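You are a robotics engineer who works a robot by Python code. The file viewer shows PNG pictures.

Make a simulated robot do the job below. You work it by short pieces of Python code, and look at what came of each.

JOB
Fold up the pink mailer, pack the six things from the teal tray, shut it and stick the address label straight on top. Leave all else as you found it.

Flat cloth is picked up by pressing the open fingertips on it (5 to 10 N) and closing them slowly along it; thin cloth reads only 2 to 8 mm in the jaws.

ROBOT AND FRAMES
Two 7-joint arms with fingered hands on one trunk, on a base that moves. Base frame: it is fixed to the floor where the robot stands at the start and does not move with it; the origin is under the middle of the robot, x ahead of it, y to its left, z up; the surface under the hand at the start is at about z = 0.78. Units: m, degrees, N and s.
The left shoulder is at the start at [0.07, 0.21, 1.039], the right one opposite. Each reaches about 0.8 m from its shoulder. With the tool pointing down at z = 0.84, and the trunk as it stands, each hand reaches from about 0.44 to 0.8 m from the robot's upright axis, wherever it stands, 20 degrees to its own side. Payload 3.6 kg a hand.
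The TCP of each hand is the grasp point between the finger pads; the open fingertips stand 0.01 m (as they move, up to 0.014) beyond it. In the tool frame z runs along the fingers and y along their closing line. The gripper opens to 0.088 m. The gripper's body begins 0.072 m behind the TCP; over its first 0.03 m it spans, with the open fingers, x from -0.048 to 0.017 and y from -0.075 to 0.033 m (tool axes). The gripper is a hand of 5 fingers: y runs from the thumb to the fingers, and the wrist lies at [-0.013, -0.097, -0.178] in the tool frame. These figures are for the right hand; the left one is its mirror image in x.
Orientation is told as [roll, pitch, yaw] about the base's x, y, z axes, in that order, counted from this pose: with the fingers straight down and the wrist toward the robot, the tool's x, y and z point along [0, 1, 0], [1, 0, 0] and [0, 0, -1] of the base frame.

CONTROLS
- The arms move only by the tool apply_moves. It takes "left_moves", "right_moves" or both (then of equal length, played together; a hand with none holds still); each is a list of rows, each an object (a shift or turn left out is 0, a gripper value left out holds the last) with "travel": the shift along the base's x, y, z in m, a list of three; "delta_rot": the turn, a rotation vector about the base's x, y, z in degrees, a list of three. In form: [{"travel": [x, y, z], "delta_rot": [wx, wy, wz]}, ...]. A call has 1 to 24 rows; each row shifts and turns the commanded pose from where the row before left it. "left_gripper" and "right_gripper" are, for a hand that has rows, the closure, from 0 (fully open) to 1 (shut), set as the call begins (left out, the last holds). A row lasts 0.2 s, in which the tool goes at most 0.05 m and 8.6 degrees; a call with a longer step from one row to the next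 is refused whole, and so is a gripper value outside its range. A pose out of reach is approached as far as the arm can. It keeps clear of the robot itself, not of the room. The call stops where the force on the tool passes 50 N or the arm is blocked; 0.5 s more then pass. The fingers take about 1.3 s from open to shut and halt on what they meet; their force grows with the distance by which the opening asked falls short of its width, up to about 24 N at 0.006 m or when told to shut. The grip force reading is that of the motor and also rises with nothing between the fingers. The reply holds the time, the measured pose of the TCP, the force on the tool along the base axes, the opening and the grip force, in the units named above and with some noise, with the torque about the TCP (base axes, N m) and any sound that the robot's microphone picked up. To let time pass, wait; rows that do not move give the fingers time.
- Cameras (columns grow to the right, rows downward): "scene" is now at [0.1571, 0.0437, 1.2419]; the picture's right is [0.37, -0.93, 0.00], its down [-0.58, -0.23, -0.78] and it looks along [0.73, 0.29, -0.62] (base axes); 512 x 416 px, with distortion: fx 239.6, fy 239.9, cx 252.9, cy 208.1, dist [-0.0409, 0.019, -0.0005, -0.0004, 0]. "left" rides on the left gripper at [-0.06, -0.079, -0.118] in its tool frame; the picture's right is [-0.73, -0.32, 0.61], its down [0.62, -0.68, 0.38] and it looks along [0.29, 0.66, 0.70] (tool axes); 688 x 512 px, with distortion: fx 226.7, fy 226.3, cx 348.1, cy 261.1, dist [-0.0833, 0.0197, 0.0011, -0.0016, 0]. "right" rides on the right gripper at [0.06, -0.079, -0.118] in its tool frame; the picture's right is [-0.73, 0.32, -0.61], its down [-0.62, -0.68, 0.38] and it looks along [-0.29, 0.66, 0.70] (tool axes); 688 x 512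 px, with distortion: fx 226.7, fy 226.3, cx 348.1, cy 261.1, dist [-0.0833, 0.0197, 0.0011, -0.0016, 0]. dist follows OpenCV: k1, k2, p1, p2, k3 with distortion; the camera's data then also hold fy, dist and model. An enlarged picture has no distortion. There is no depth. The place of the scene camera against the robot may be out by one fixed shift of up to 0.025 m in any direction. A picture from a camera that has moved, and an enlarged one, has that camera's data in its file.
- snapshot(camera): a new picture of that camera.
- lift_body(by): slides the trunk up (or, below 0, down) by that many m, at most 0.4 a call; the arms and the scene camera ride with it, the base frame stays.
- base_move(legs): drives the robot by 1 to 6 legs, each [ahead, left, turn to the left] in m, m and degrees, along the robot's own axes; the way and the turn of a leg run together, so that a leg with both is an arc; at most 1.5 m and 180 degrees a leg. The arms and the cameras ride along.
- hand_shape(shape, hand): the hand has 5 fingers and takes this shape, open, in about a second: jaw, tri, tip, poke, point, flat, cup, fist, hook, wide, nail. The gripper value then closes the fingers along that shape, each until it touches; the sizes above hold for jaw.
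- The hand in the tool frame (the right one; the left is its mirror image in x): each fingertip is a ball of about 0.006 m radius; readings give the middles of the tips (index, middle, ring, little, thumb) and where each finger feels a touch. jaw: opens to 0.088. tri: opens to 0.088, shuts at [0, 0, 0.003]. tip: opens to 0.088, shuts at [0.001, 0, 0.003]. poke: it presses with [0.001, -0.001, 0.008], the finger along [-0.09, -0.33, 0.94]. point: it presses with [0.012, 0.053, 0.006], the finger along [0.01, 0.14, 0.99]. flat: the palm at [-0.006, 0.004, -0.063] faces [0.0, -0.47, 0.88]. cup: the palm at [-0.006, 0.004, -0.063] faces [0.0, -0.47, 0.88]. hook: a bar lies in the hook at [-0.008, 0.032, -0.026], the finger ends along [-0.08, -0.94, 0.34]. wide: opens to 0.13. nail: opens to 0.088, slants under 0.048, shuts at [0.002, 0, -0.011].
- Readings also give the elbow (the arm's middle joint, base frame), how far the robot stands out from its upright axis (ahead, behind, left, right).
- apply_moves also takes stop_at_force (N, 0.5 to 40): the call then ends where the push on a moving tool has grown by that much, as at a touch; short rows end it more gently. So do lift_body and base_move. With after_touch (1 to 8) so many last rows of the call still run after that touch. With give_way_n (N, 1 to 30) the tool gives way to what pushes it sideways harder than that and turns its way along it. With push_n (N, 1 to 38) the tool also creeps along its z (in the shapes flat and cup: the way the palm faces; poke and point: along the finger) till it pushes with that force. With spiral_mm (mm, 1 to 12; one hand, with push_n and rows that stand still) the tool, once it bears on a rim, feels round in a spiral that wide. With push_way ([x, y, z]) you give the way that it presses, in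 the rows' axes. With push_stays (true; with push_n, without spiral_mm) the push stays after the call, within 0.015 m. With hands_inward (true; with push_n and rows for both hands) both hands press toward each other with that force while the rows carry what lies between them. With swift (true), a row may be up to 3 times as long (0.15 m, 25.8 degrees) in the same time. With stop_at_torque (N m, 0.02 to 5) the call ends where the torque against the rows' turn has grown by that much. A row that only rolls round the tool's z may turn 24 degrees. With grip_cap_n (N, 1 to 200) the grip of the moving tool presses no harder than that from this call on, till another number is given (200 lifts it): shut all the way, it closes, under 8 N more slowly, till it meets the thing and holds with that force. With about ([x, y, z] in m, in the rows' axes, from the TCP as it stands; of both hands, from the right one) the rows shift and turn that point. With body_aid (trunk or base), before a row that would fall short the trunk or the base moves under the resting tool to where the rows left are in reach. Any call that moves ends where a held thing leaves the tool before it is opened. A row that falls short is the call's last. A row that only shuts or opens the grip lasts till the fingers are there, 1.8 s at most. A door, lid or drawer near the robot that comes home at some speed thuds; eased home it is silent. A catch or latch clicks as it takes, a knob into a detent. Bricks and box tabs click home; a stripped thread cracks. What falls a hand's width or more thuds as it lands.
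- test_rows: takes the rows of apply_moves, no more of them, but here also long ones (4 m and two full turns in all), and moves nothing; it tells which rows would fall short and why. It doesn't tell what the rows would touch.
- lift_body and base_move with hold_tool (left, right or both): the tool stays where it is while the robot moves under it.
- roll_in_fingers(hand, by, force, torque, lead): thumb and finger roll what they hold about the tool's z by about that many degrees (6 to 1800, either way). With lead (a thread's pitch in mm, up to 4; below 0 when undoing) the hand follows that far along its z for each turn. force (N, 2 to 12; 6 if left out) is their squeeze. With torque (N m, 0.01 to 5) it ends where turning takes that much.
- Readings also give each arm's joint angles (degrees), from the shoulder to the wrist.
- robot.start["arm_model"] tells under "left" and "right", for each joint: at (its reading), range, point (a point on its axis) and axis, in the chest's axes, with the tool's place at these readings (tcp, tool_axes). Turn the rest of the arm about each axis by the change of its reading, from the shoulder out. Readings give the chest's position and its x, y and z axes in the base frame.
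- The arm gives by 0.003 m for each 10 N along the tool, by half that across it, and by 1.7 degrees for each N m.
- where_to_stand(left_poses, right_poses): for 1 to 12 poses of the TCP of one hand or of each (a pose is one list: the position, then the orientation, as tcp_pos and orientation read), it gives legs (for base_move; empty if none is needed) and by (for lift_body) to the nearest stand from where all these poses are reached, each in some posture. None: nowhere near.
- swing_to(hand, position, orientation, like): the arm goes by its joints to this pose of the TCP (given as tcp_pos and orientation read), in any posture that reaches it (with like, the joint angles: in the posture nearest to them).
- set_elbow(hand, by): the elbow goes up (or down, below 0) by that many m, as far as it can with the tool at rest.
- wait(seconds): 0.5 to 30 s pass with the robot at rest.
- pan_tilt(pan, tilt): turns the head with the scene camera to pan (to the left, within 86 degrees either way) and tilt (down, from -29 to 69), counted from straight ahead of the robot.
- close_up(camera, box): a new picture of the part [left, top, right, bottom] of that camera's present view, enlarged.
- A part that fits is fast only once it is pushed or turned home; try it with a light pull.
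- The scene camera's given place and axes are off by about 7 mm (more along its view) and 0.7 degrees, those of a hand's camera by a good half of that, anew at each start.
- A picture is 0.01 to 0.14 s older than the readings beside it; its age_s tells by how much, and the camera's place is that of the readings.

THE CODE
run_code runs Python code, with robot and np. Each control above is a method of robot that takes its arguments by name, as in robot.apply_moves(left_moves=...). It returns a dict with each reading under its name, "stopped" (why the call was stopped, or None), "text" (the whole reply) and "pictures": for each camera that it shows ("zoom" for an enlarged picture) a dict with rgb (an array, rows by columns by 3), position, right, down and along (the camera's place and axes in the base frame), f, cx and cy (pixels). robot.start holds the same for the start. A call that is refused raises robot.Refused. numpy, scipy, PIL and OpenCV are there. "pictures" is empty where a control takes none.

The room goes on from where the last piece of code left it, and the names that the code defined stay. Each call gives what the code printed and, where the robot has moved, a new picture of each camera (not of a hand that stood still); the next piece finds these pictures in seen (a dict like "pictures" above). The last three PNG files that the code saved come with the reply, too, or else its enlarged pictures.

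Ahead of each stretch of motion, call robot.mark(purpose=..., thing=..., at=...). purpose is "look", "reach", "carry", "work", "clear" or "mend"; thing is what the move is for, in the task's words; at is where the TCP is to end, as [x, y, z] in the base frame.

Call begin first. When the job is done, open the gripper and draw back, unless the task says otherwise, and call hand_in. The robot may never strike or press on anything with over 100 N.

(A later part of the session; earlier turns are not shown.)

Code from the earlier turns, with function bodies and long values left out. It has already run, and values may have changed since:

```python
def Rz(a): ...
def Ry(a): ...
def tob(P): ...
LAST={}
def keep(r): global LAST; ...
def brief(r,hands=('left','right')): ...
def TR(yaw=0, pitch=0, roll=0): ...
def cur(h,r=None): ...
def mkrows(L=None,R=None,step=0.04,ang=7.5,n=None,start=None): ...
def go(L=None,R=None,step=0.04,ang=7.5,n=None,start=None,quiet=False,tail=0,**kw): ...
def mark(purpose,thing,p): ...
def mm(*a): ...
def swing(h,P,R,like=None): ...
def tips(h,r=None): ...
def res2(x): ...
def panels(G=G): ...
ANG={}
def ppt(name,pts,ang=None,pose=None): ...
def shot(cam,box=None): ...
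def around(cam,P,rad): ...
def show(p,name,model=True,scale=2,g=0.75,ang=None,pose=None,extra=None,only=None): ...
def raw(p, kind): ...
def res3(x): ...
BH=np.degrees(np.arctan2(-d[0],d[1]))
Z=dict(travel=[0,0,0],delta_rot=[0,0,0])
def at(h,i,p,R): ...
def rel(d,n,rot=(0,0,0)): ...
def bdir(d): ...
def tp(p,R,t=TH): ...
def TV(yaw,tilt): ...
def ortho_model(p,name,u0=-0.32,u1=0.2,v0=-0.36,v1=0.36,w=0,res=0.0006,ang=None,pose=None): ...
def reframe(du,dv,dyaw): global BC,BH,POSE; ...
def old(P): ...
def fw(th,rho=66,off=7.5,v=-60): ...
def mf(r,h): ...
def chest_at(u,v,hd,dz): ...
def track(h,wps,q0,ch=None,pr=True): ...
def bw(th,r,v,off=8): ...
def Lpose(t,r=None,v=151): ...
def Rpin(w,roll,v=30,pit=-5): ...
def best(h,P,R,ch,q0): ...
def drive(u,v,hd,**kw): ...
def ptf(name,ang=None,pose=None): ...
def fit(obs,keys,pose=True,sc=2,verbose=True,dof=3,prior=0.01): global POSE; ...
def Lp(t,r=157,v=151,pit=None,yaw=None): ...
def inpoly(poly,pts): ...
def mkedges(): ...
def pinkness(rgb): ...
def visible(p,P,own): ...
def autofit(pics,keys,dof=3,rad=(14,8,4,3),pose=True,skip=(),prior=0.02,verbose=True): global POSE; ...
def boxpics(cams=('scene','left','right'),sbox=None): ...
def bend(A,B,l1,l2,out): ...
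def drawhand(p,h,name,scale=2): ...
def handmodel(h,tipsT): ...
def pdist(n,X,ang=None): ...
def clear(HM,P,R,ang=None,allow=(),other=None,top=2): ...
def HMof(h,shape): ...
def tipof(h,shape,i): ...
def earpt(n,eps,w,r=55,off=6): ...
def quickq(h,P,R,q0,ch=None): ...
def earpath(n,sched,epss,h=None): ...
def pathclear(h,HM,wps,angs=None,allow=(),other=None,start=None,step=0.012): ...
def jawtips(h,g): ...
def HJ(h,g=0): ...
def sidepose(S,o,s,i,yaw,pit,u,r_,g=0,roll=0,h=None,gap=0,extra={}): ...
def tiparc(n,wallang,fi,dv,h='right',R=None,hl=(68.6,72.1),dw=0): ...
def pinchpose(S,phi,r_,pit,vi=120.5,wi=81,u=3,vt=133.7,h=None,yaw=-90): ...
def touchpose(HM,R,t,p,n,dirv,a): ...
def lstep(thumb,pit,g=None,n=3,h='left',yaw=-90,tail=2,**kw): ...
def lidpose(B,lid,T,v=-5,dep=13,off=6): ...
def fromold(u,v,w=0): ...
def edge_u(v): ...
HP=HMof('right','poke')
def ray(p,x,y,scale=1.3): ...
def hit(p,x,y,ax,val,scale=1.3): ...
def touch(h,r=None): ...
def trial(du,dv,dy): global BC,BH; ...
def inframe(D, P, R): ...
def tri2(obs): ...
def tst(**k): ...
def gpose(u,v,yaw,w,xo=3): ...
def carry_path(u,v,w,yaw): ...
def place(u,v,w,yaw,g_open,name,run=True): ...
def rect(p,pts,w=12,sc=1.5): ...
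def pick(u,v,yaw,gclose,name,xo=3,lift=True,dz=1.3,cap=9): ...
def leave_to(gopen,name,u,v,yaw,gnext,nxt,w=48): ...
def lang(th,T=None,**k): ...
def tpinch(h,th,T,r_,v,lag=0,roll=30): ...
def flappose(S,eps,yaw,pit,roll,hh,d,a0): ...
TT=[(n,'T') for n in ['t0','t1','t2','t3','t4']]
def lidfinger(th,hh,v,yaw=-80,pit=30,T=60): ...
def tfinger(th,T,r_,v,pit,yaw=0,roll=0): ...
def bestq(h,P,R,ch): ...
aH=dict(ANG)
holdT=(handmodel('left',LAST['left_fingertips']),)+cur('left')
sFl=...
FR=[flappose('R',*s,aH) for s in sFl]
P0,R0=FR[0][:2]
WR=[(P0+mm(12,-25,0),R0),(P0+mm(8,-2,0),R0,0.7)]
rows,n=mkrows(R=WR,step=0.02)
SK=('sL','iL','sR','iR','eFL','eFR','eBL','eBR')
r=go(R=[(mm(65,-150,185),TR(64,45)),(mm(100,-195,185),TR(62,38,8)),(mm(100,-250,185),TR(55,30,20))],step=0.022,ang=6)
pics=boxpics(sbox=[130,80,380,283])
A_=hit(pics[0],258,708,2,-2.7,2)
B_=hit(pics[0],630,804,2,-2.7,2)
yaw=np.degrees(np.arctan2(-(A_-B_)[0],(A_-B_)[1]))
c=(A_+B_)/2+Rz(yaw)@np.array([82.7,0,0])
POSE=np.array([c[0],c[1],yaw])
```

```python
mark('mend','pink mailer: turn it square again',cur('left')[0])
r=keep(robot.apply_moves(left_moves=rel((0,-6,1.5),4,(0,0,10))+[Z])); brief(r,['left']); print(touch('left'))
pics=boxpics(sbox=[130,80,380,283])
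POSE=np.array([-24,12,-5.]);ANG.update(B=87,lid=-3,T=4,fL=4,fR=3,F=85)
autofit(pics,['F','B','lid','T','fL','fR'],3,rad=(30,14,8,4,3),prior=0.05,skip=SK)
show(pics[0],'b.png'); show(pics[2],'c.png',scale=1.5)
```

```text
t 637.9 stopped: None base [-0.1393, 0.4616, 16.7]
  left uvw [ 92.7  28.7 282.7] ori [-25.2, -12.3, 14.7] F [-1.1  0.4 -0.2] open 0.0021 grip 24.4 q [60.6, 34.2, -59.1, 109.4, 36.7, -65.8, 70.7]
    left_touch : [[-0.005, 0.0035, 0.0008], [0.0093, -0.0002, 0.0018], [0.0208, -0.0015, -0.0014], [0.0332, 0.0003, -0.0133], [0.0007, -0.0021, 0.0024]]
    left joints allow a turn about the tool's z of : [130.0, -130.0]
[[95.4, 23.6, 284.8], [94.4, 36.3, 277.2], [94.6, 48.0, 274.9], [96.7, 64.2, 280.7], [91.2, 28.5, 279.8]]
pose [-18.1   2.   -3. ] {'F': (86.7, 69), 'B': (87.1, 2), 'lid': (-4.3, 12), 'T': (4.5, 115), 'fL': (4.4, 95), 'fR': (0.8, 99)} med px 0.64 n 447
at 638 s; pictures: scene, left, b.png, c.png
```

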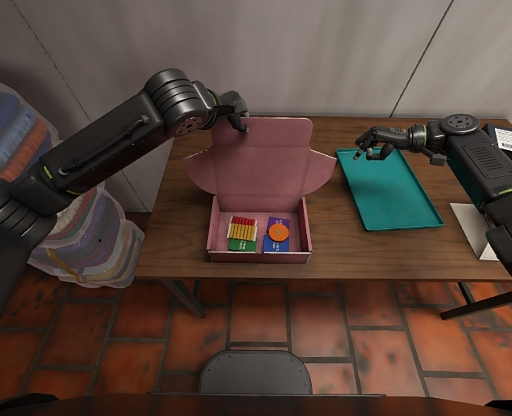

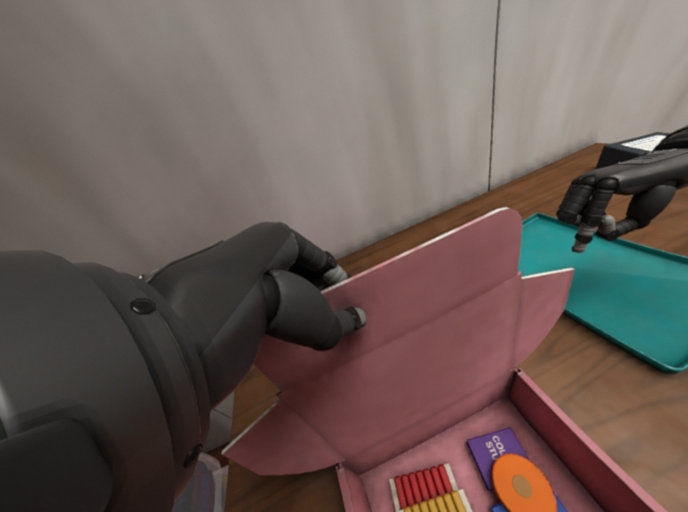

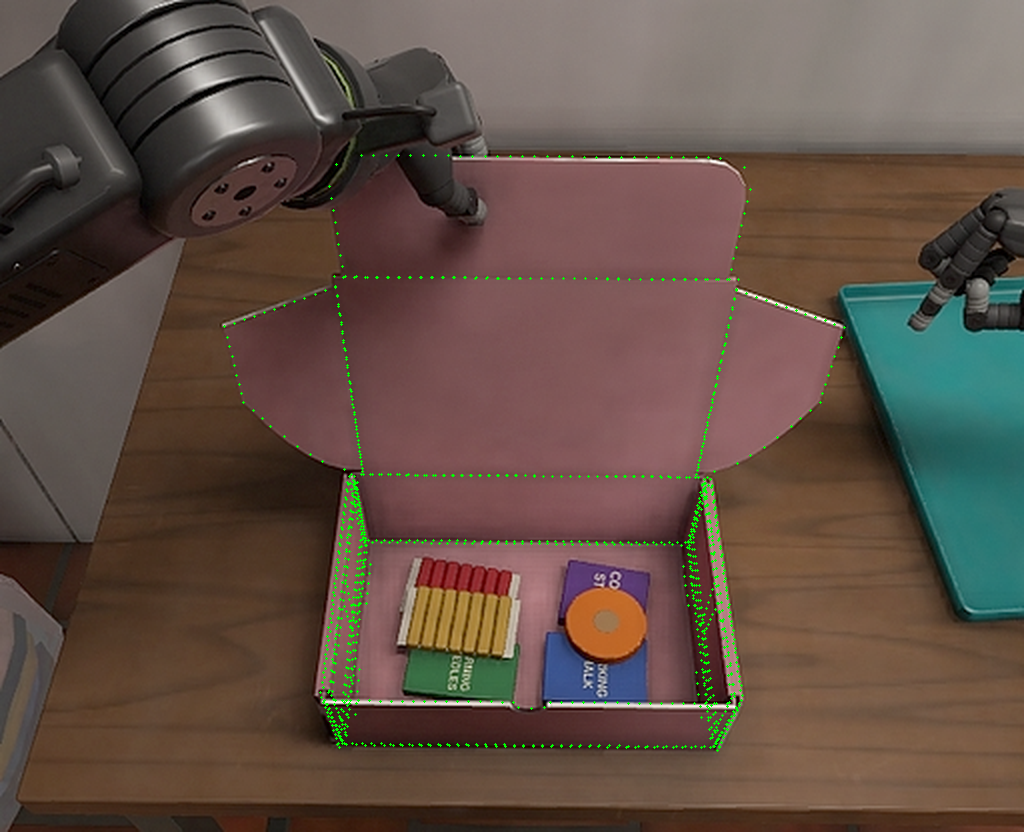

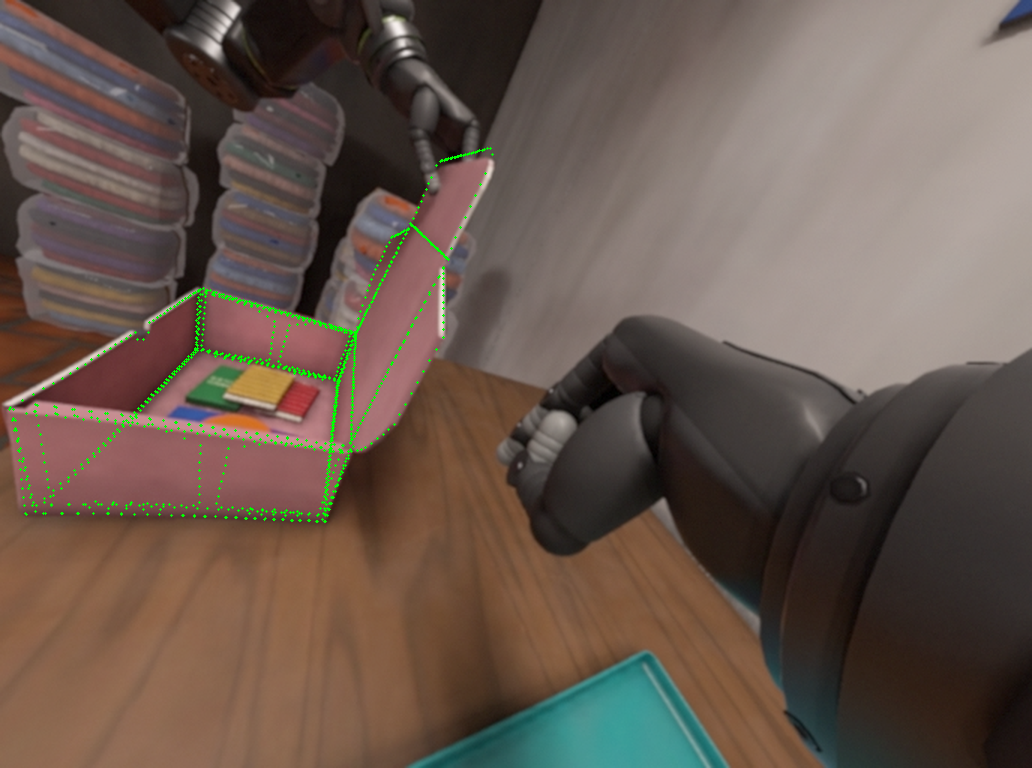

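```python
reframe(*POSE[:3]); ANG.update(F=86,B=87,lid=-4.3,T=4.5,fL=5,fR=1)
PL,RL=cur('left'); Rt,tt=ptf('T'); gT=((PL+RL@np.array([0,0,.002]))*1000-tt)@Rt; print('grip in blank',gT,PL*1000)
def tgrip(th,T,pit):
    a=lang(th,T);R=Ry(-(pit-12.3))@RL
    p=ppt('T',[(gT[0],gT[1],-1.4)],a)[0];return p-R@np.array([0,0,.002]),R,a
S1=[(-9,16,24),(-11,30,34),(-13,45,43),(-16,65,54),(-18,85,65),(-20,106,77)]
TG=[tgrip(*s) for s in S1]
print([(t[0]*1000).round(0).tolist() for t in TG]); print(tst(L=[t[:2] for t in TG]))
HLp=handmodel('left',LAST['left_fingertips'])
print([clear(HLp,*t,allow=TT,top=2) for t in TG])
mark('work','tuck flap: crease it',TG[-1][0])
r=go(L=[t[:2] for t in TG[:3]],step=0.012,ang=5,stop_at_force=18); print(touch('left'))
ANG.update(TG[2][2])
pics=boxpics(sbox=[130,80,380,283])
autofit(pics,['F','B','lid','T','fL','fR'],3,rad=(20,14,8,4,3),prior=0.05,skip=SK)
show(pics[0],'b.png'); show(pics[2],'c.png',scale=1.5)
```

```text
grip in blank [365.02785012  31.61925451  -3.01216518] [109.22992097  32.48570511 282.6607356 ]
[[104.0, 32.0, 282.0], [100.0, 32.0, 278.0], [96.0, 32.0, 273.0], [93.0, 32.0, 261.0], [91.0, 32.0, 247.0], [92.0, 32.0, 230.0]]
every row is in reach
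[[(-4, 'f3', 'T'), (33, 't2', 'lid')], [(-3, 'f3', 'T'), (33, 't2', 'lid')], [(-1, 'f3', 'T'), (33, 't2', 'lid')], [(0, 'f3', 'T'), (32, 't2', 'lid')], [(1, 'f3', 'T'), (32, 't2', 'lid')], [(2, 'f2', 'T'), (30, 't2', 'lid')]]
t 640.3 stopped: None base [-0.1393, 0.4616, 16.7]
  left uvw [ 93.7  34.5 277.5] ori [-22.7, -43.0, 12.8] F [ 0.   0.8 16.1] open 0.0035 grip 24.2 q [44.0, 38.0, -59.9, 119.7, -9.1, -50.4, 80.8]
    left_touch : [[-0.0042, 0.0047, 0.0014], [0.0076, 0.0009, 0.0021], [0.022, -0.0009, -0.0031], [0.0409, 0.0132, -0.0444], [-0.0015, 0.0002, 0.0021]]
    left joints allow a turn about the tool's z of : [320.0, -40.0]
[[96.6, 29.9, 280.9], [98.2, 40.4, 274.5], [98.5, 55.7, 272.7], [90.3, 89.8, 304.9], [94.7, 32.2, 276.6]]
pose [2.6 1.5 0. ] {'F': (86.4, 73), 'B': (86.1, 3), 'lid': (-2.6, 9), 'T': (23.1, 104), 'fL': (8.7, 44), 'fR': (0.4, 98)} med px 1.02 n 392
at 640 s; pictures: scene, left, b.png, c.png
```

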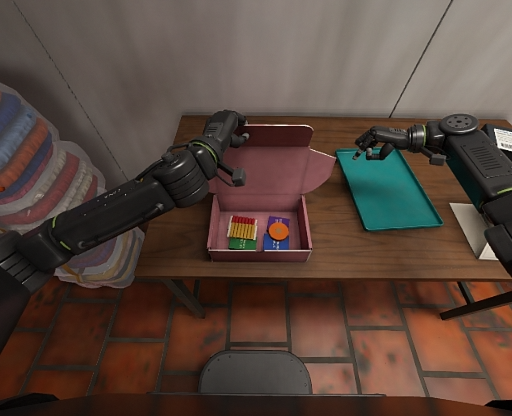

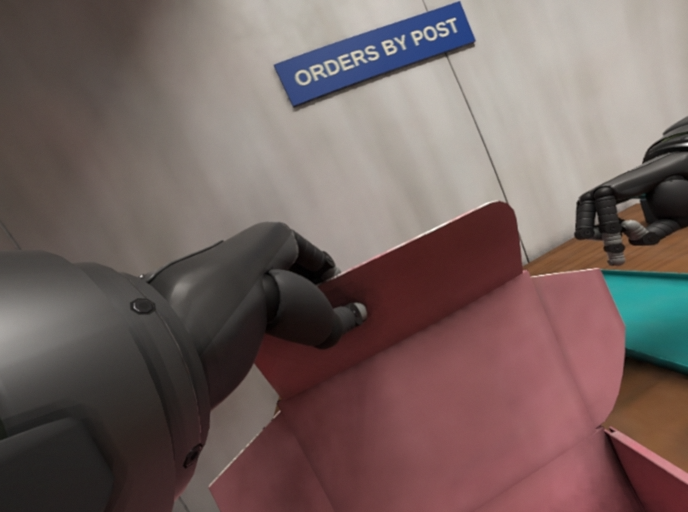

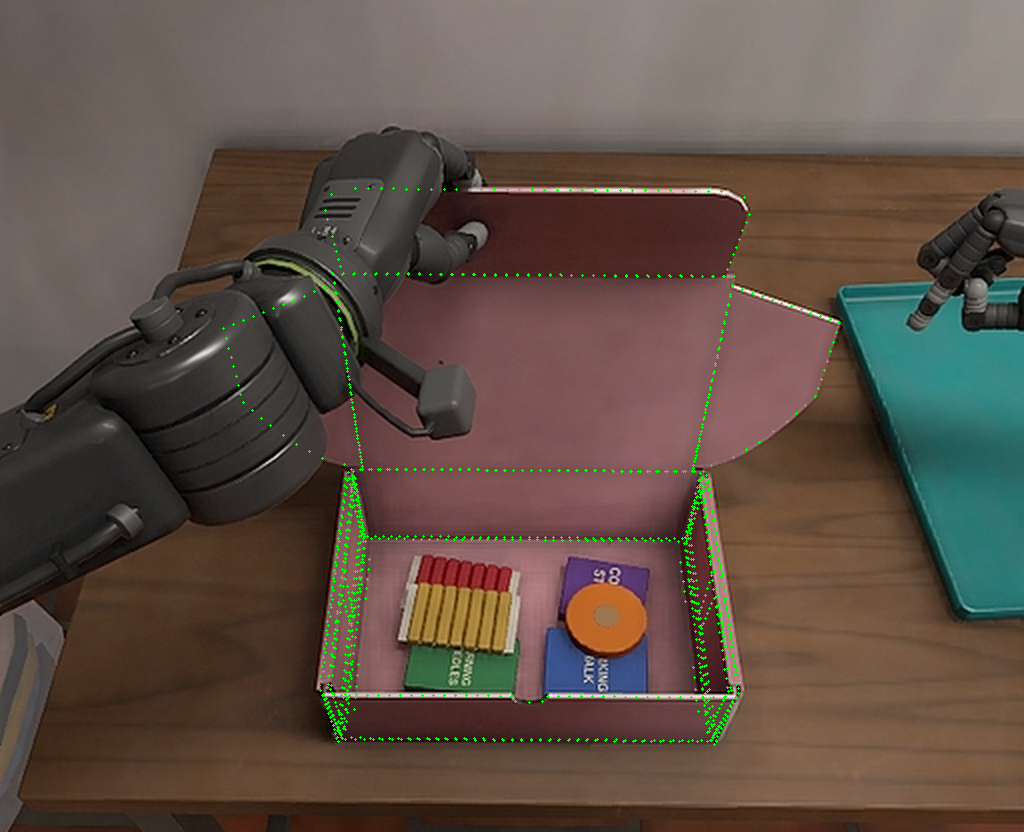

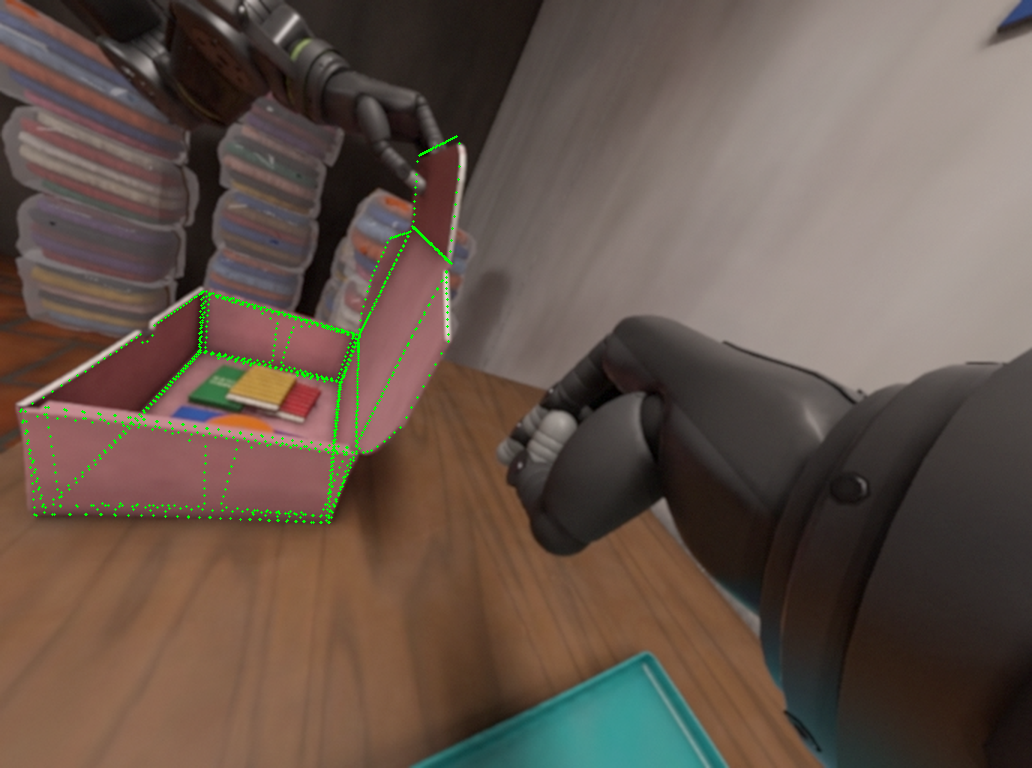

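```python
print(np.array(LAST['left_moment'])@Rz(BH), np.array(LAST['left_wrist_force'])@Rz(BH))
P,R=cur('left');F=np.array(LAST['left_wrist_force'])@Rz(BH);M=np.array(LAST['left_moment'])@Rz(BH)
for nm,X in [('T crease',ppt('T',[(319,0,-1.4)])[0]),('lid hinge',ppt('lid',[(160,0,-1.4)])[0])]:
    print(nm,(X*1000).round(1),'moment on card about v',-(M+np.cross(P-X,F))[1].round(3))
p=around('right',mm(95,20,270),45); show(p,'a.png',scale=1.5,g=0.6,only=['T','lid'])
p=around('scene',mm(95,50,280),40); show(p,'b.png',scale=2,g=0.6,model=False)
```

```text
[ 0.40491456  0.12705984 -0.22      ] [ 0.042887    0.82350513 16.1       ]
T crease [107.5   1.5 235.2] moment on card about v -0.35
lid hinge [89.4  1.5 77.2] moment on card about v -0.066
at 640 s; pictures: a.png, b.png
```

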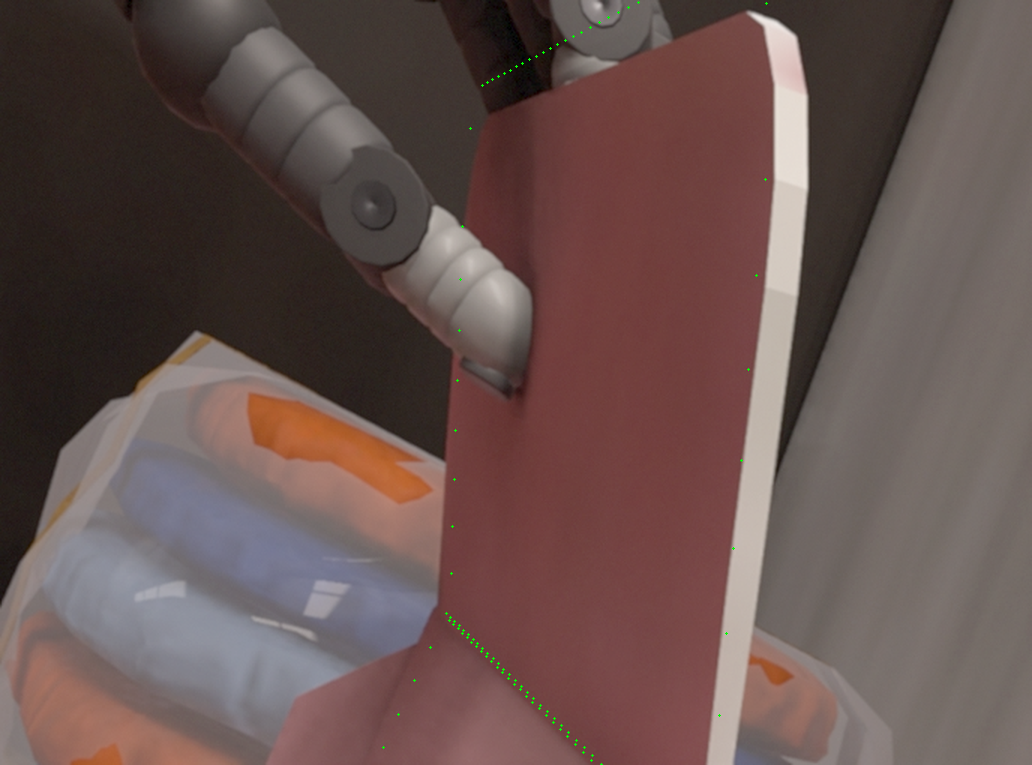

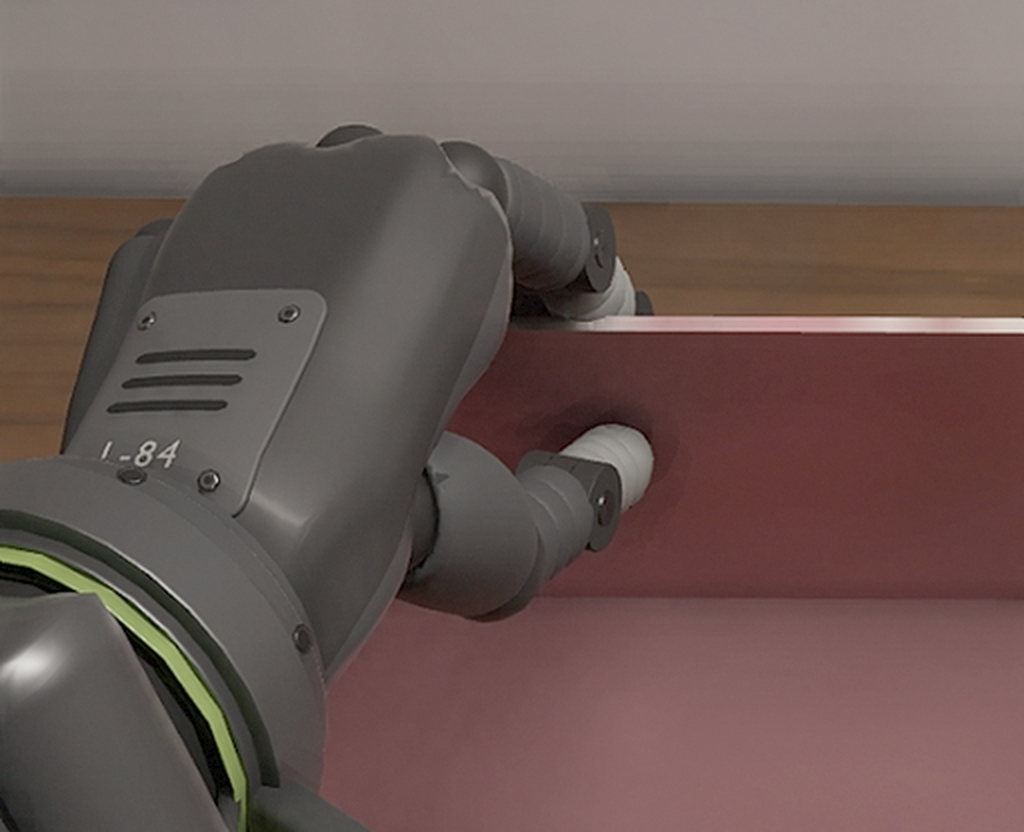

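```python
rows,n=mkrows(L=[t[:2] for t in TG[3:]],start={'left':TG[2][:2]},step=0.012,ang=5)
r=keep(robot.apply_moves(**rows,stop_at_force=12)); brief(r,['left']); print(touch('left'),np.array(LAST['left_moment'])@Rz(BH))
ANG.update(TG[-1][2])
pics=boxpics(sbox=[130,80,380,283])
autofit(pics,['F','B','lid','T','fL','fR'],3,rad=(20,14,8,4,3),prior=0.05,skip=SK)
show(pics[0],'b.png'); show(pics[2],'c.png',scale=1.5)
```

```text
t 642.8 stopped: None base [-0.1393, 0.4616, 16.7]
  left uvw [ 92.   35.6 234. ] ori [-14.5, -76.9, 5.9] F [-0.4  2.   8.6] open 0.0018 grip 24.2 q [22.0, 29.0, -52.7, 101.3, -98.0, -34.8, 130.0]
    left_touch : [[-0.0113, 0.0017, 0.0022], [0.0112, 0.0028, 0.0045], [0.0225, 0.0029, 0.002], [0.036, 0.0009, -0.008], [-0.0019, -0.0011, -0.0001]]
    left joints allow a turn about the tool's z of : [250.0, -90.0]
[[89.5, 24.4, 235.8], [101.3, 43.6, 235.1], [104.0, 54.9, 235.1], [100.5, 71.5, 234.5], [90.8, 33.9, 233.0]] [ 0.17739229 -0.13795642  0.03      ]
pose [ 7.4 -0.3  0.1] {'F': (79.2, 31), 'B': (83.9, 2), 'lid': (-7.4, 11), 'T': (99.0, 65), 'fL': (5.4, 59), 'fR': (-0.7, 87)} med px 0.63 n 287
at 643 s; pictures: scene, left, b.png, c.png
```

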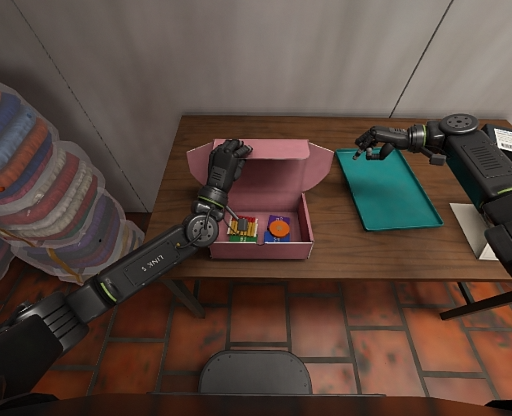

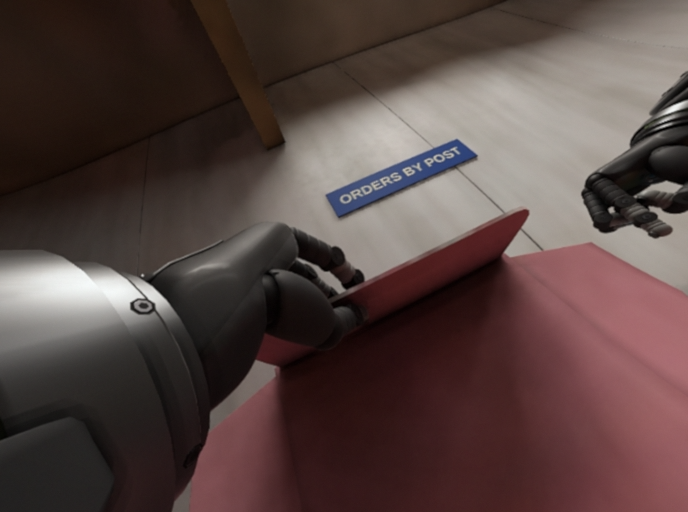

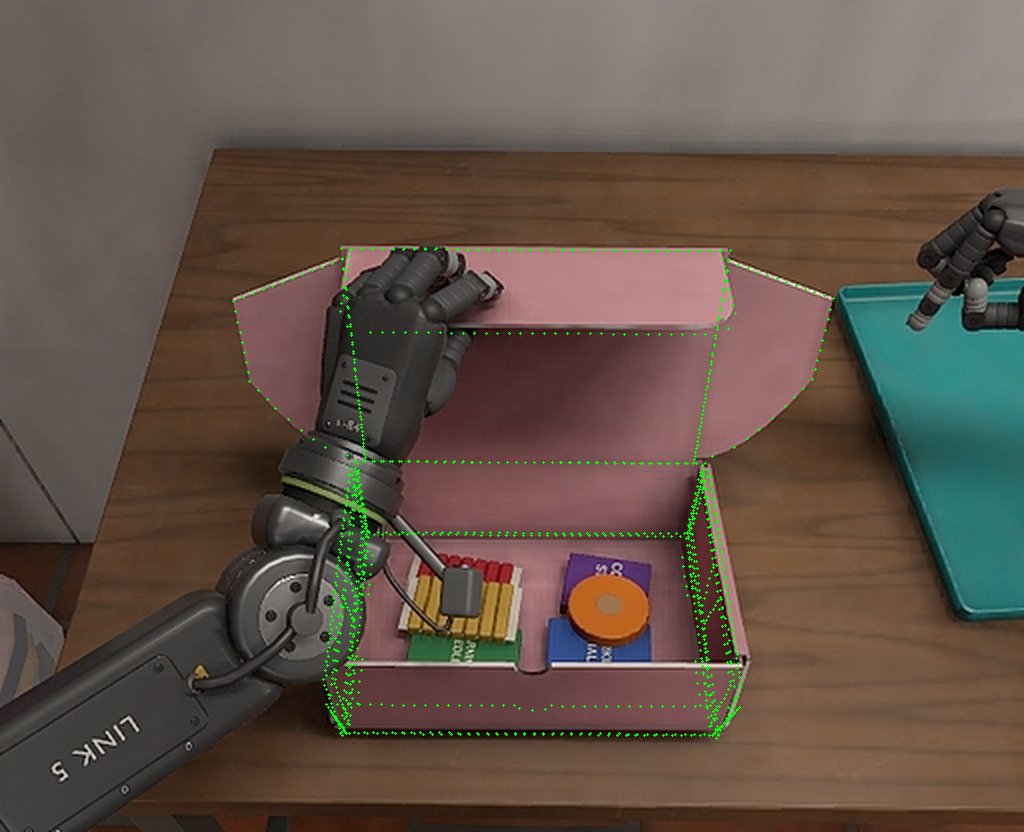

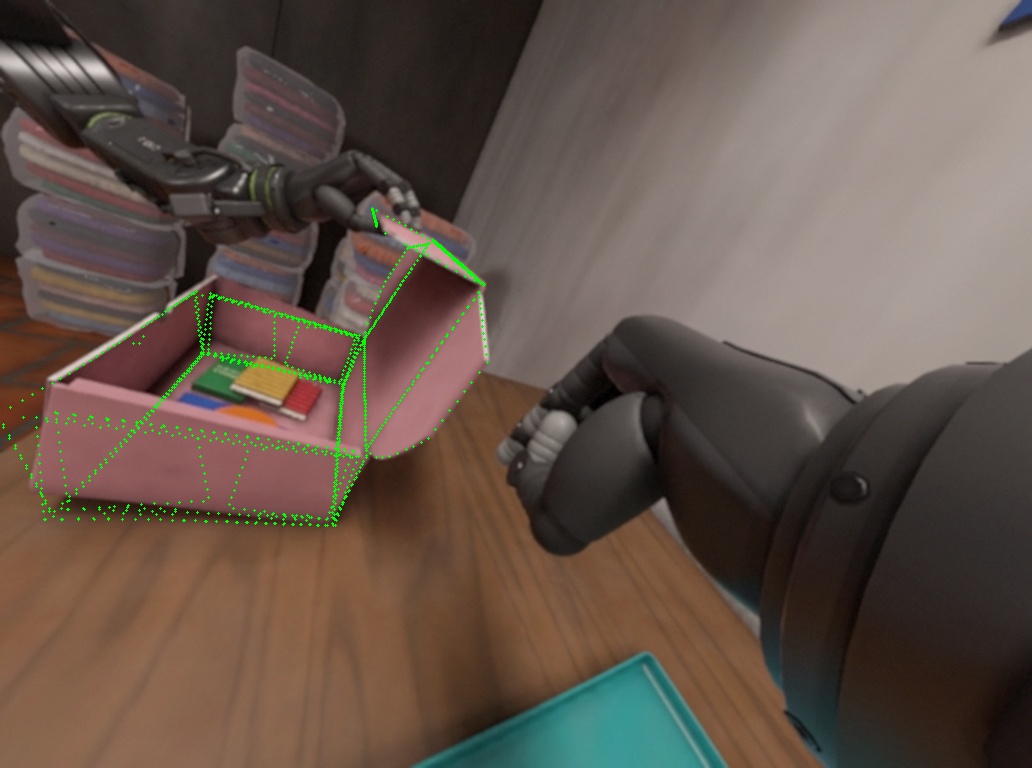

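```python
POSE=np.zeros(3); ANG.update(F=86,B=86,fL=5,fR=0)
S2=[(-12,100,78),(-6,90,72),(-4,70,58),(-3,50,44)]
TG2=[tgrip(*s) for s in S2]; print([(t[0]*1000).round(0).tolist() for t in TG2])
mark('work','tuck flap: let it ease back',TG2[-1][0])
rows,n=mkrows(L=[t[:2] for t in TG2],start={'left':TG[-1][:2]},step=0.012,ang=5)
r=keep(robot.apply_moves(**rows)); brief(r,['left']); print(touch('left'),np.array(LAST['left_moment'])@Rz(BH))
ANG.update(TG2[-1][2])
pics=boxpics(sbox=[130,80,380,283])
autofit(pics,['F','B','lid','T','fL','fR'],3,rad=(20,14,8,4,3),prior=0.05,skip=SK)
show(pics[0],'b.png'); show(pics[2],'c.png',scale=1.5)
```

```text
[[72.0, 32.0, 235.0], [56.0, 32.0, 241.0], [54.0, 32.0, 256.0], [60.0, 32.0, 269.0]]
t 645.3 stopped: None base [-0.1393, 0.4616, 16.7]
  left uvw [ 61.3  34.3 269.1] ori [-23.2, -43.8, 13.9] F [ 0.5 -0.1  1.5] open 0.0029 grip 24.2 q [32.9, 36.1, -53.4, 126.0, -14.0, -52.6, 75.7]
    left_touch : [[-0.0038, 0.0027, 0.0015], [0.0078, 0.0022, 0.0034], [0.0232, 0.0012, -0.0004], [0.035, 0.0001, -0.0093], [-0.0026, -0.0009, 0.0006]]
    left joints allow a turn about the tool's z of : [320.0, -50.0]
[[62.9, 30.1, 271.0], [67.4, 39.8, 266.1], [69.4, 55.4, 263.6], [66.9, 69.9, 265.3], [60.1, 31.7, 268.8]] [ 0.08684169 -0.05795274 -0.14      ]
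pose [ 1.3 -1.8  1.2] {'F': (85.7, 72), 'B': (87.3, 4), 'lid': (1.0, 10), 'T': (44.4, 69), 'fL': (4.6, 51), 'fR': (-0.4, 98)} med px 0.63 n 356
at 645 s; pictures: scene, left, b.png, c.png
```

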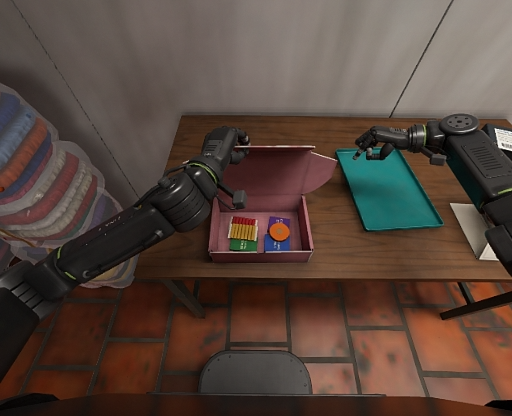

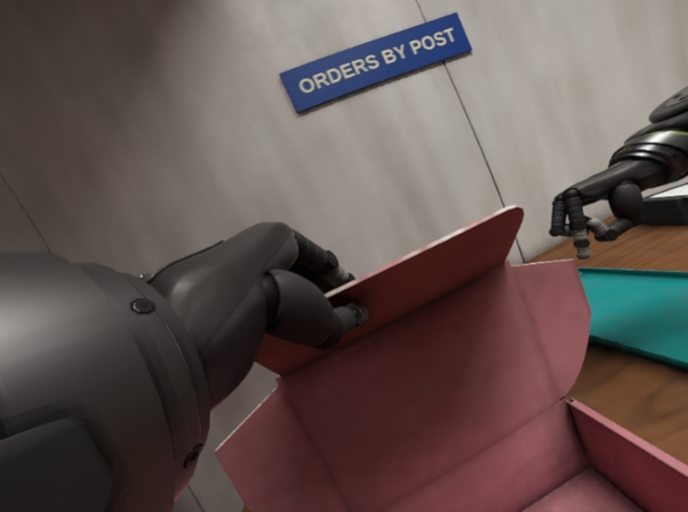

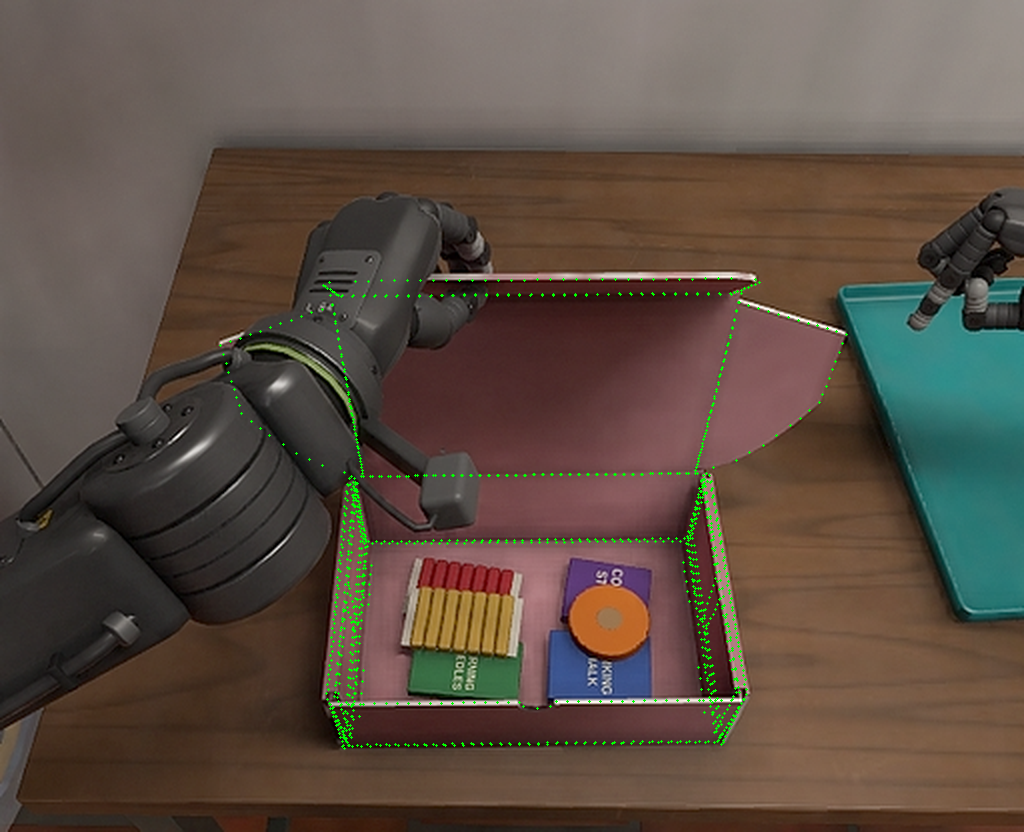

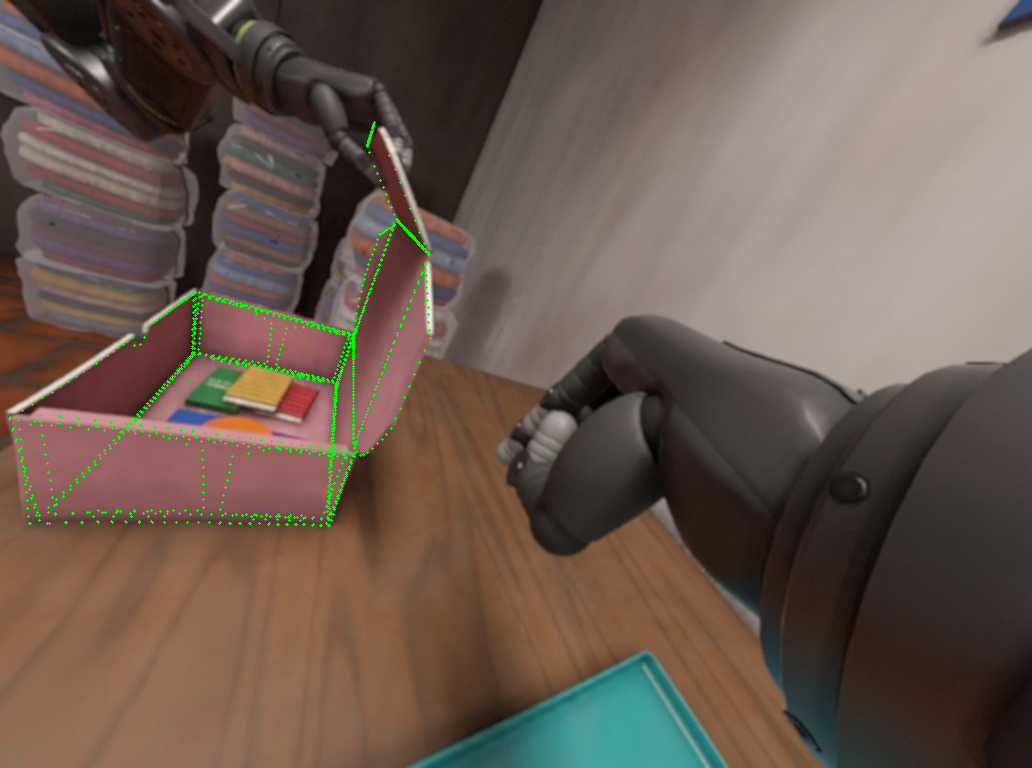

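```python
reframe(*POSE[:3]); ANG.update(F=86,B=87,lid=1,T=42,fL=5,fR=0)
HG,DG=112,48
def fgrip(S,th,eps,phi,roll=80,dr=0,T=42):
    sg=1 if S=='R' else -1;a=lang(th,T,fL=eps,fR=eps)
    p=ppt('f'+S,[(160+HG-dr,-sg*(115+DG),-1.4)],a)[0];R=TR(-sg*phi,0,sg*roll)
    return p-R@np.array([0,0,.003]),R,a
SF=[(-2,2,0),(-2,8,14),(-2,18,30),(-1,36,45),(0,60,58),(2,80,66),(5,94,72),(20,95,72),(35,95,72),(46,94,72)]
FT=[(n,p) for n in ['t0','t1','t2','t3','t4'] for p in ('fL','fR')]
for s in SF:
    P,R,a=fgrip('R',*s);Pl_,Rl__,_=fgrip('L',*s)
    print(s,(P*1000).round(0),clear(HJ('right',0.97),P,R,a,allow=FT,other=(HJ('left',0.97),Pl_,Rl__),top=4))
PL,RL=cur('left')
P0r,R0r,_=fgrip('R',*SF[0]);P0l,R0l,_=fgrip('L',*SF[0])
WL=[(PL-RL[:,2]*0.05,RL),(mm(-10,150,300),TR(0,25,-50)),(mm(60,240,225),TR(0,8,-72)),(P0l+mm(0,70,12),R0l)]
WR=[(P0r+mm(0,-70,12),R0r)]
print(pathclear('left',HJ('left',0.5),WL,allow=TT)[:2],pathclear('right',HP,WR)[:1])
print(tst(L=WL+[fgrip('L',*s)[:2] for s in SF])); print(tst(R=WR+[fgrip('R',*s)[:2] for s in SF]))
Q=track('right',[cur('right')]+WR+[fgrip('R',*s)[:2] for s in SF],LAST['right_joint angles']);print(Q[::4].round(0))
Q=track('left',[cur('left')]+WL+[fgrip('L',*s)[:2] for s in SF],LAST['left_joint angles']);print(Q[::4].round(0))
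```

```text
(-2, 2, 0) [  88. -166.  190.] [(3, 'f0', 'fR'), (40, 't0', 'lid'), (60, 't0', 'T'), (91, 't3', 'oR')]
(-2, 8, 14) [  82. -165.  190.] [(1, 'f0', 'fR'), (40, 't4', 'lid'), (61, 't0', 'T'), (90, 't3', 'oR')]
(-2, 18, 30) [  73. -163.  190.] [(-1, 'f0', 'fR'), (39, 't4', 'lid'), (61, 't0', 'T'), (90, 't3', 'oR')]
(-1, 36, 45) [  57. -156.  190.] [(0, 'f0', 'fR'), (39, 't4', 'lid'), (61, 't0', 'T'), (85, 't3', 'sR')]
(0, 60, 58) [  41. -141.  190.] [(3, 'f0', 'fR'), (40, 't0', 'lid'), (59, 't0', 'T'), (78, 't3', 'oR')]
(2, 80, 66) [  32. -125.  188.] [(2, 'f4', 'fR'), (38, 't0', 'lid'), (56, 't0', 'T'), (71, 't3', 'oR')]
(5, 94, 72) [  25. -113.  185.] [(-1, 'f4', 'fR'), (37, 't0', 'lid'), (47, 'wrist', 'other wrist'), (54, 't0', 'T')]
(20, 95, 72) [  -1. -112.  167.] [(-2, 'f4', 'fR'), (36, 't0', 'lid'), (45, 'wrist', 'other wrist'), (48, 't3', 'iR')]
(35, 95, 72) [ -21. -112.  142.] [(-1, 'f4', 'fR'), (24, 't3', 'iR'), (24, 't3', 'oR'), (24, 't3', 'sR')]
(46, 94, 72) [ -31. -113.  121.] [(0, 'f4', 'fR'), (3, 't3', 'oR'), (3, 't3', 'sR'), (5, 't3', 'iR')]
[((9, 'palm', 'T'), (np.float64(61.0), np.float64(35.0), np.float64(269.0))), ((12, 'f3', 'T'), (np.float64(54.0), np.float64(40.0), np.float64(277.0)))] [((42, 't0', 'fR'), (np.float64(88.0), np.float64(-236.0), np.float64(202.0)))]
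every row is in reach
every row is in reach
right err mm 0.3 min margins [40.  5. 99. 23. 28.  5. 13.] start [ 54.  39. -45.  46. 127. -76. -72.] end [-26.  -6. -20. 114. -87. -34. 159.]
[[ 54.  39. -45.  46. 127. -76. -72.]
 [ 48.  42. -43.  52. 135. -70. -53.]
 [ 35.  43. -29.  63. 131. -63. -29.]
 [ 22.  42. -17.  75. 124. -53.  -2.]
 [ 15.  39. -20.  90. 112. -34.  11.]
 [ -0.  29. -11. 109.  43. -20.  71.]
 [-12.  -3.  -4. 121.  -9. -27.  89.]
 [-21. -14. -16. 119. -73. -31. 137.]]
left err mm 0.3 min margins [42.  6. 49.  6. 76. 26. 10.] start [ 30.  35. -50. 126. -13. -51.  72.] end [-24.  -3. -26. 113. -88. -44. 162.]
[[ 30.  35. -50. 126. -13. -51.  72.]
 [ 19.  49. -32. 138.  11. -45.  72.]
 [  7.  69. -20. 128.  58. -15.  59.]
 [ 66.  71. -97.  93.  26.  30. 121.]
 [ 51.  59. -80.  89.  19.  23. 129.]
 [  4.  40. -21. 109.  35. -12.  88.]
 [-10.   8.  -9. 120. -13. -28. 103.]
 [-17. -16. -17. 118. -74. -35. 135.]]
at 645 s; pictures: scene
```

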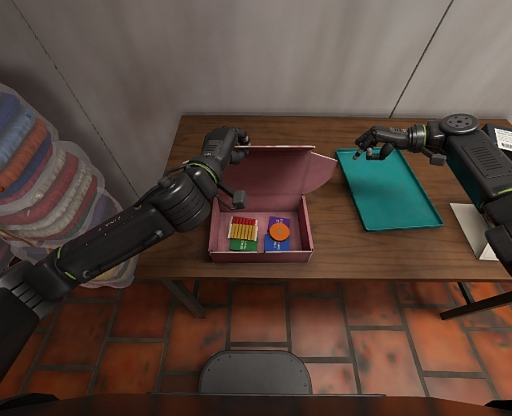

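```python
def mkSF(pe): return [(-2,2,0),(-2,8,14),(-2,18,30),(-1,36,44),(0,60,0.5*(44+pe)+2),(2,80,pe-3),(5,94,pe),(20,95,pe),(35,95,pe),(46,94,pe)]
for roll,pe,du in [(80,66,0),(70,66,0),(60,66,0),(70,66,-50),(60,66,-50)]:
    S=mkSF(pe);ch=chest_at(-481+du,10,-1.5,0)
    W=[fgrip('R',*s,roll=roll)[:2] for s in S]
    q0_=quickq('right',*W[0],np.array([22,42,-17,75,124,-53,-2.]),ch)
    print(roll,pe,du,end=' ');Q=track('right',W,q0_,ch)
    P,R,a=fgrip('R',*S[-1],roll=roll);Pl_,Rl__,_=fgrip('L',*S[-1],roll=roll)
    print('    ',clear(HJ('right',0.97),P,R,a,allow=FT+[(n,'fR') for n in ('f4','f0')]+[('t3','*'),('f3','*')],other=(HJ('left',0.97),Pl_,Rl__),top=3))
print(tob(np.array([-0.1393,0.4616,0.78]))*1000,BH)
```

```text
80 66 0 right err mm 0.3 min margins [ 38.   5. 118.  25.  46.  39.  23.] start [ 23.  37. -23.  81. 118. -42.   5.] end [-28. -17. -10. 114. -83. -15. 149.]
     [(13, 't2', 'iR'), (13, 't2', 'sR'), (14, 'f2', 'fR')]
70 66 0 right err mm 0.3 min margins [ 50.  28. 113.  21.  55.  23.  32.] start [ 26.  43. -30.  86. 109. -38.  13.] end [-16.  10. -30. 119. -60. -52. 140.]
     [(15, 'f2', 'fR'), (15, 't2', 'iR'), (15, 't2', 'sR')]
60 66 0 right err mm 0.3 min margins [ 51.  24. 106.  19.  67.  14.  49.] start [ 32.  48. -38.  91.  97. -36.  24.] end [-15.   7. -29. 123. -50. -60. 123.]
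     [(14, 'thenar', 'T'), (16, 'f2', 'fR'), (17, 't2', 'iR')]
70 66 -50 right err mm 0.3 min margins [ 59.  31. 108.  29.  51.  22.  33.] start [ 37.  37. -35.  72. 113. -41.   7.] end [ -7.   9. -30. 112. -55. -52. 139.]
     [(15, 'f2', 'fR'), (15, 't2', 'iR'), (15, 't2', 'sR')]
60 66 -50 right err mm 0.1 min margins [ 60.  26. 104.  27.  61.  14.  51.] start [ 42.  42. -43.  77. 103. -39.  17.] end [ -6.   5. -27. 115. -46. -59. 121.]
     [(14, 'thenar', 'T'), (16, 'f2', 'fR'), (17, 't2', 'iR')]
[-464.63035813   19.8498993    -2.7392644 ] 18.198333918017752
at 645 s; pictures: none, as the robot has not moved
```

```python
PL,RL=cur('left')
WL=[(PL-RL[:,2]*0.05,RL),(mm(20,160,305),TR(0,25,-48)),(mm(125,265,235),TR(0,5,-66))]
WR=[(mm(140,-245,215),TR(10,8,62))]
print(pathclear('left',HJ('left',0.5),WL[1:],start=WL[0])[:1],tst(L=WL,R=WR))
mark('clear','tuck flap',WL[-1][0])
r=keep(robot.apply_moves(left_moves=[Z]*2,left_gripper=0.5))
r=go(L=WL,R=WR,step=0.04)
mark('reach','both side flaps of the lid',mm(88,166,190))
r=drive(-518,0,0)
r=keep(robot.hand_shape(shape='tri',hand='right'))
r=keep(robot.hand_shape(shape='tri',hand='left')); brief(r)
print(r['left_fingertips'],r['right_fingertips'])
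pics=boxpics(sbox=[130,70,380,273])
autofit(pics,['F','B','lid','T','fL','fR'],3,rad=(20,14,8,4,3),prior=0.05,skip=SK)
show(pics[0],'a.png'); show(pics[1],'b.png',scale=1.5); show(pics[2],'c.png',scale=1.5)
```

```text
[((15, 't1', 'T'), (np.float64(26.0), np.float64(98.0), np.float64(303.0)))] every row is in reach
t 651.0 stopped: None base [-0.1393, 0.4616, 16.7]
  left uvw [126.1 265.2 238. ] ori [-66.1, -5.1, 18.2] F [-0.2 -0.  -0.1] open 0.0427 grip 0.1 q [27.3, 48.3, -18.5, 81.6, 112.4, -47.8, 7.1]
  right uvw [ 142.  -245.7  215.9] ori [61.9, -8.3, 28.5] F [-0.1 -0.5 -0.4] open 0.0 grip 0.1 q [48.2, 45.2, -42.9, 58.2, 131.2, -57.5, -17.6]
    left joints allow a turn about the tool's z of : [50.0, -100.0]
    right joints allow a turn about the tool's z of : [90.0, -20.0]
robot at [-526.   -2.] 0.1 None
t 654.8 stopped: None base [-0.1903, 0.4217, 18.3]
  left uvw [ 66.6 259.4 238.5] ori [-66.1, -5.0, 19.7] F [0.1 0.1 0.4] open 0.087 grip 0.1 q [27.2, 48.4, -18.5, 81.7, 112.4, -47.7, 7.1]
  right uvw [  98.  -249.8  216.1] ori [62.0, -7.9, 29.9] F [ 0.5 -0.4 -0.5] open 0.086 grip 0.0 q [48.2, 45.3, -43.0, 58.3, 131.2, -57.6, -17.4]
[[-0.007, 0.0478, 0.003], [0.008, 0.0483, 0.0028], [0.0208, -0.0061, -0.0442], [0.0314, -0.0069, -0.0472], [0.0007, -0.0501, 0.0012]] [[0.0073, 0.0494, 0.0024], [-0.007, 0.0499, 0.0026], [-0.0205, -0.0059, -0.0463], [-0.0303, -0.0068, -0.0517], [-0.0003, -0.0496, 0.0008]]
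pose [-0.7  0.9  0. ] {'F': (87.7, 97), 'B': (85.9, 2), 'lid': (1.7, 12), 'T': (44.0, 34), 'fL': (4.2, 83), 'fR': (-1.3, 101)} med px 0.6 n 380
at 655 s; pictures: scene, right, left, a.png, b.png, c.png
```

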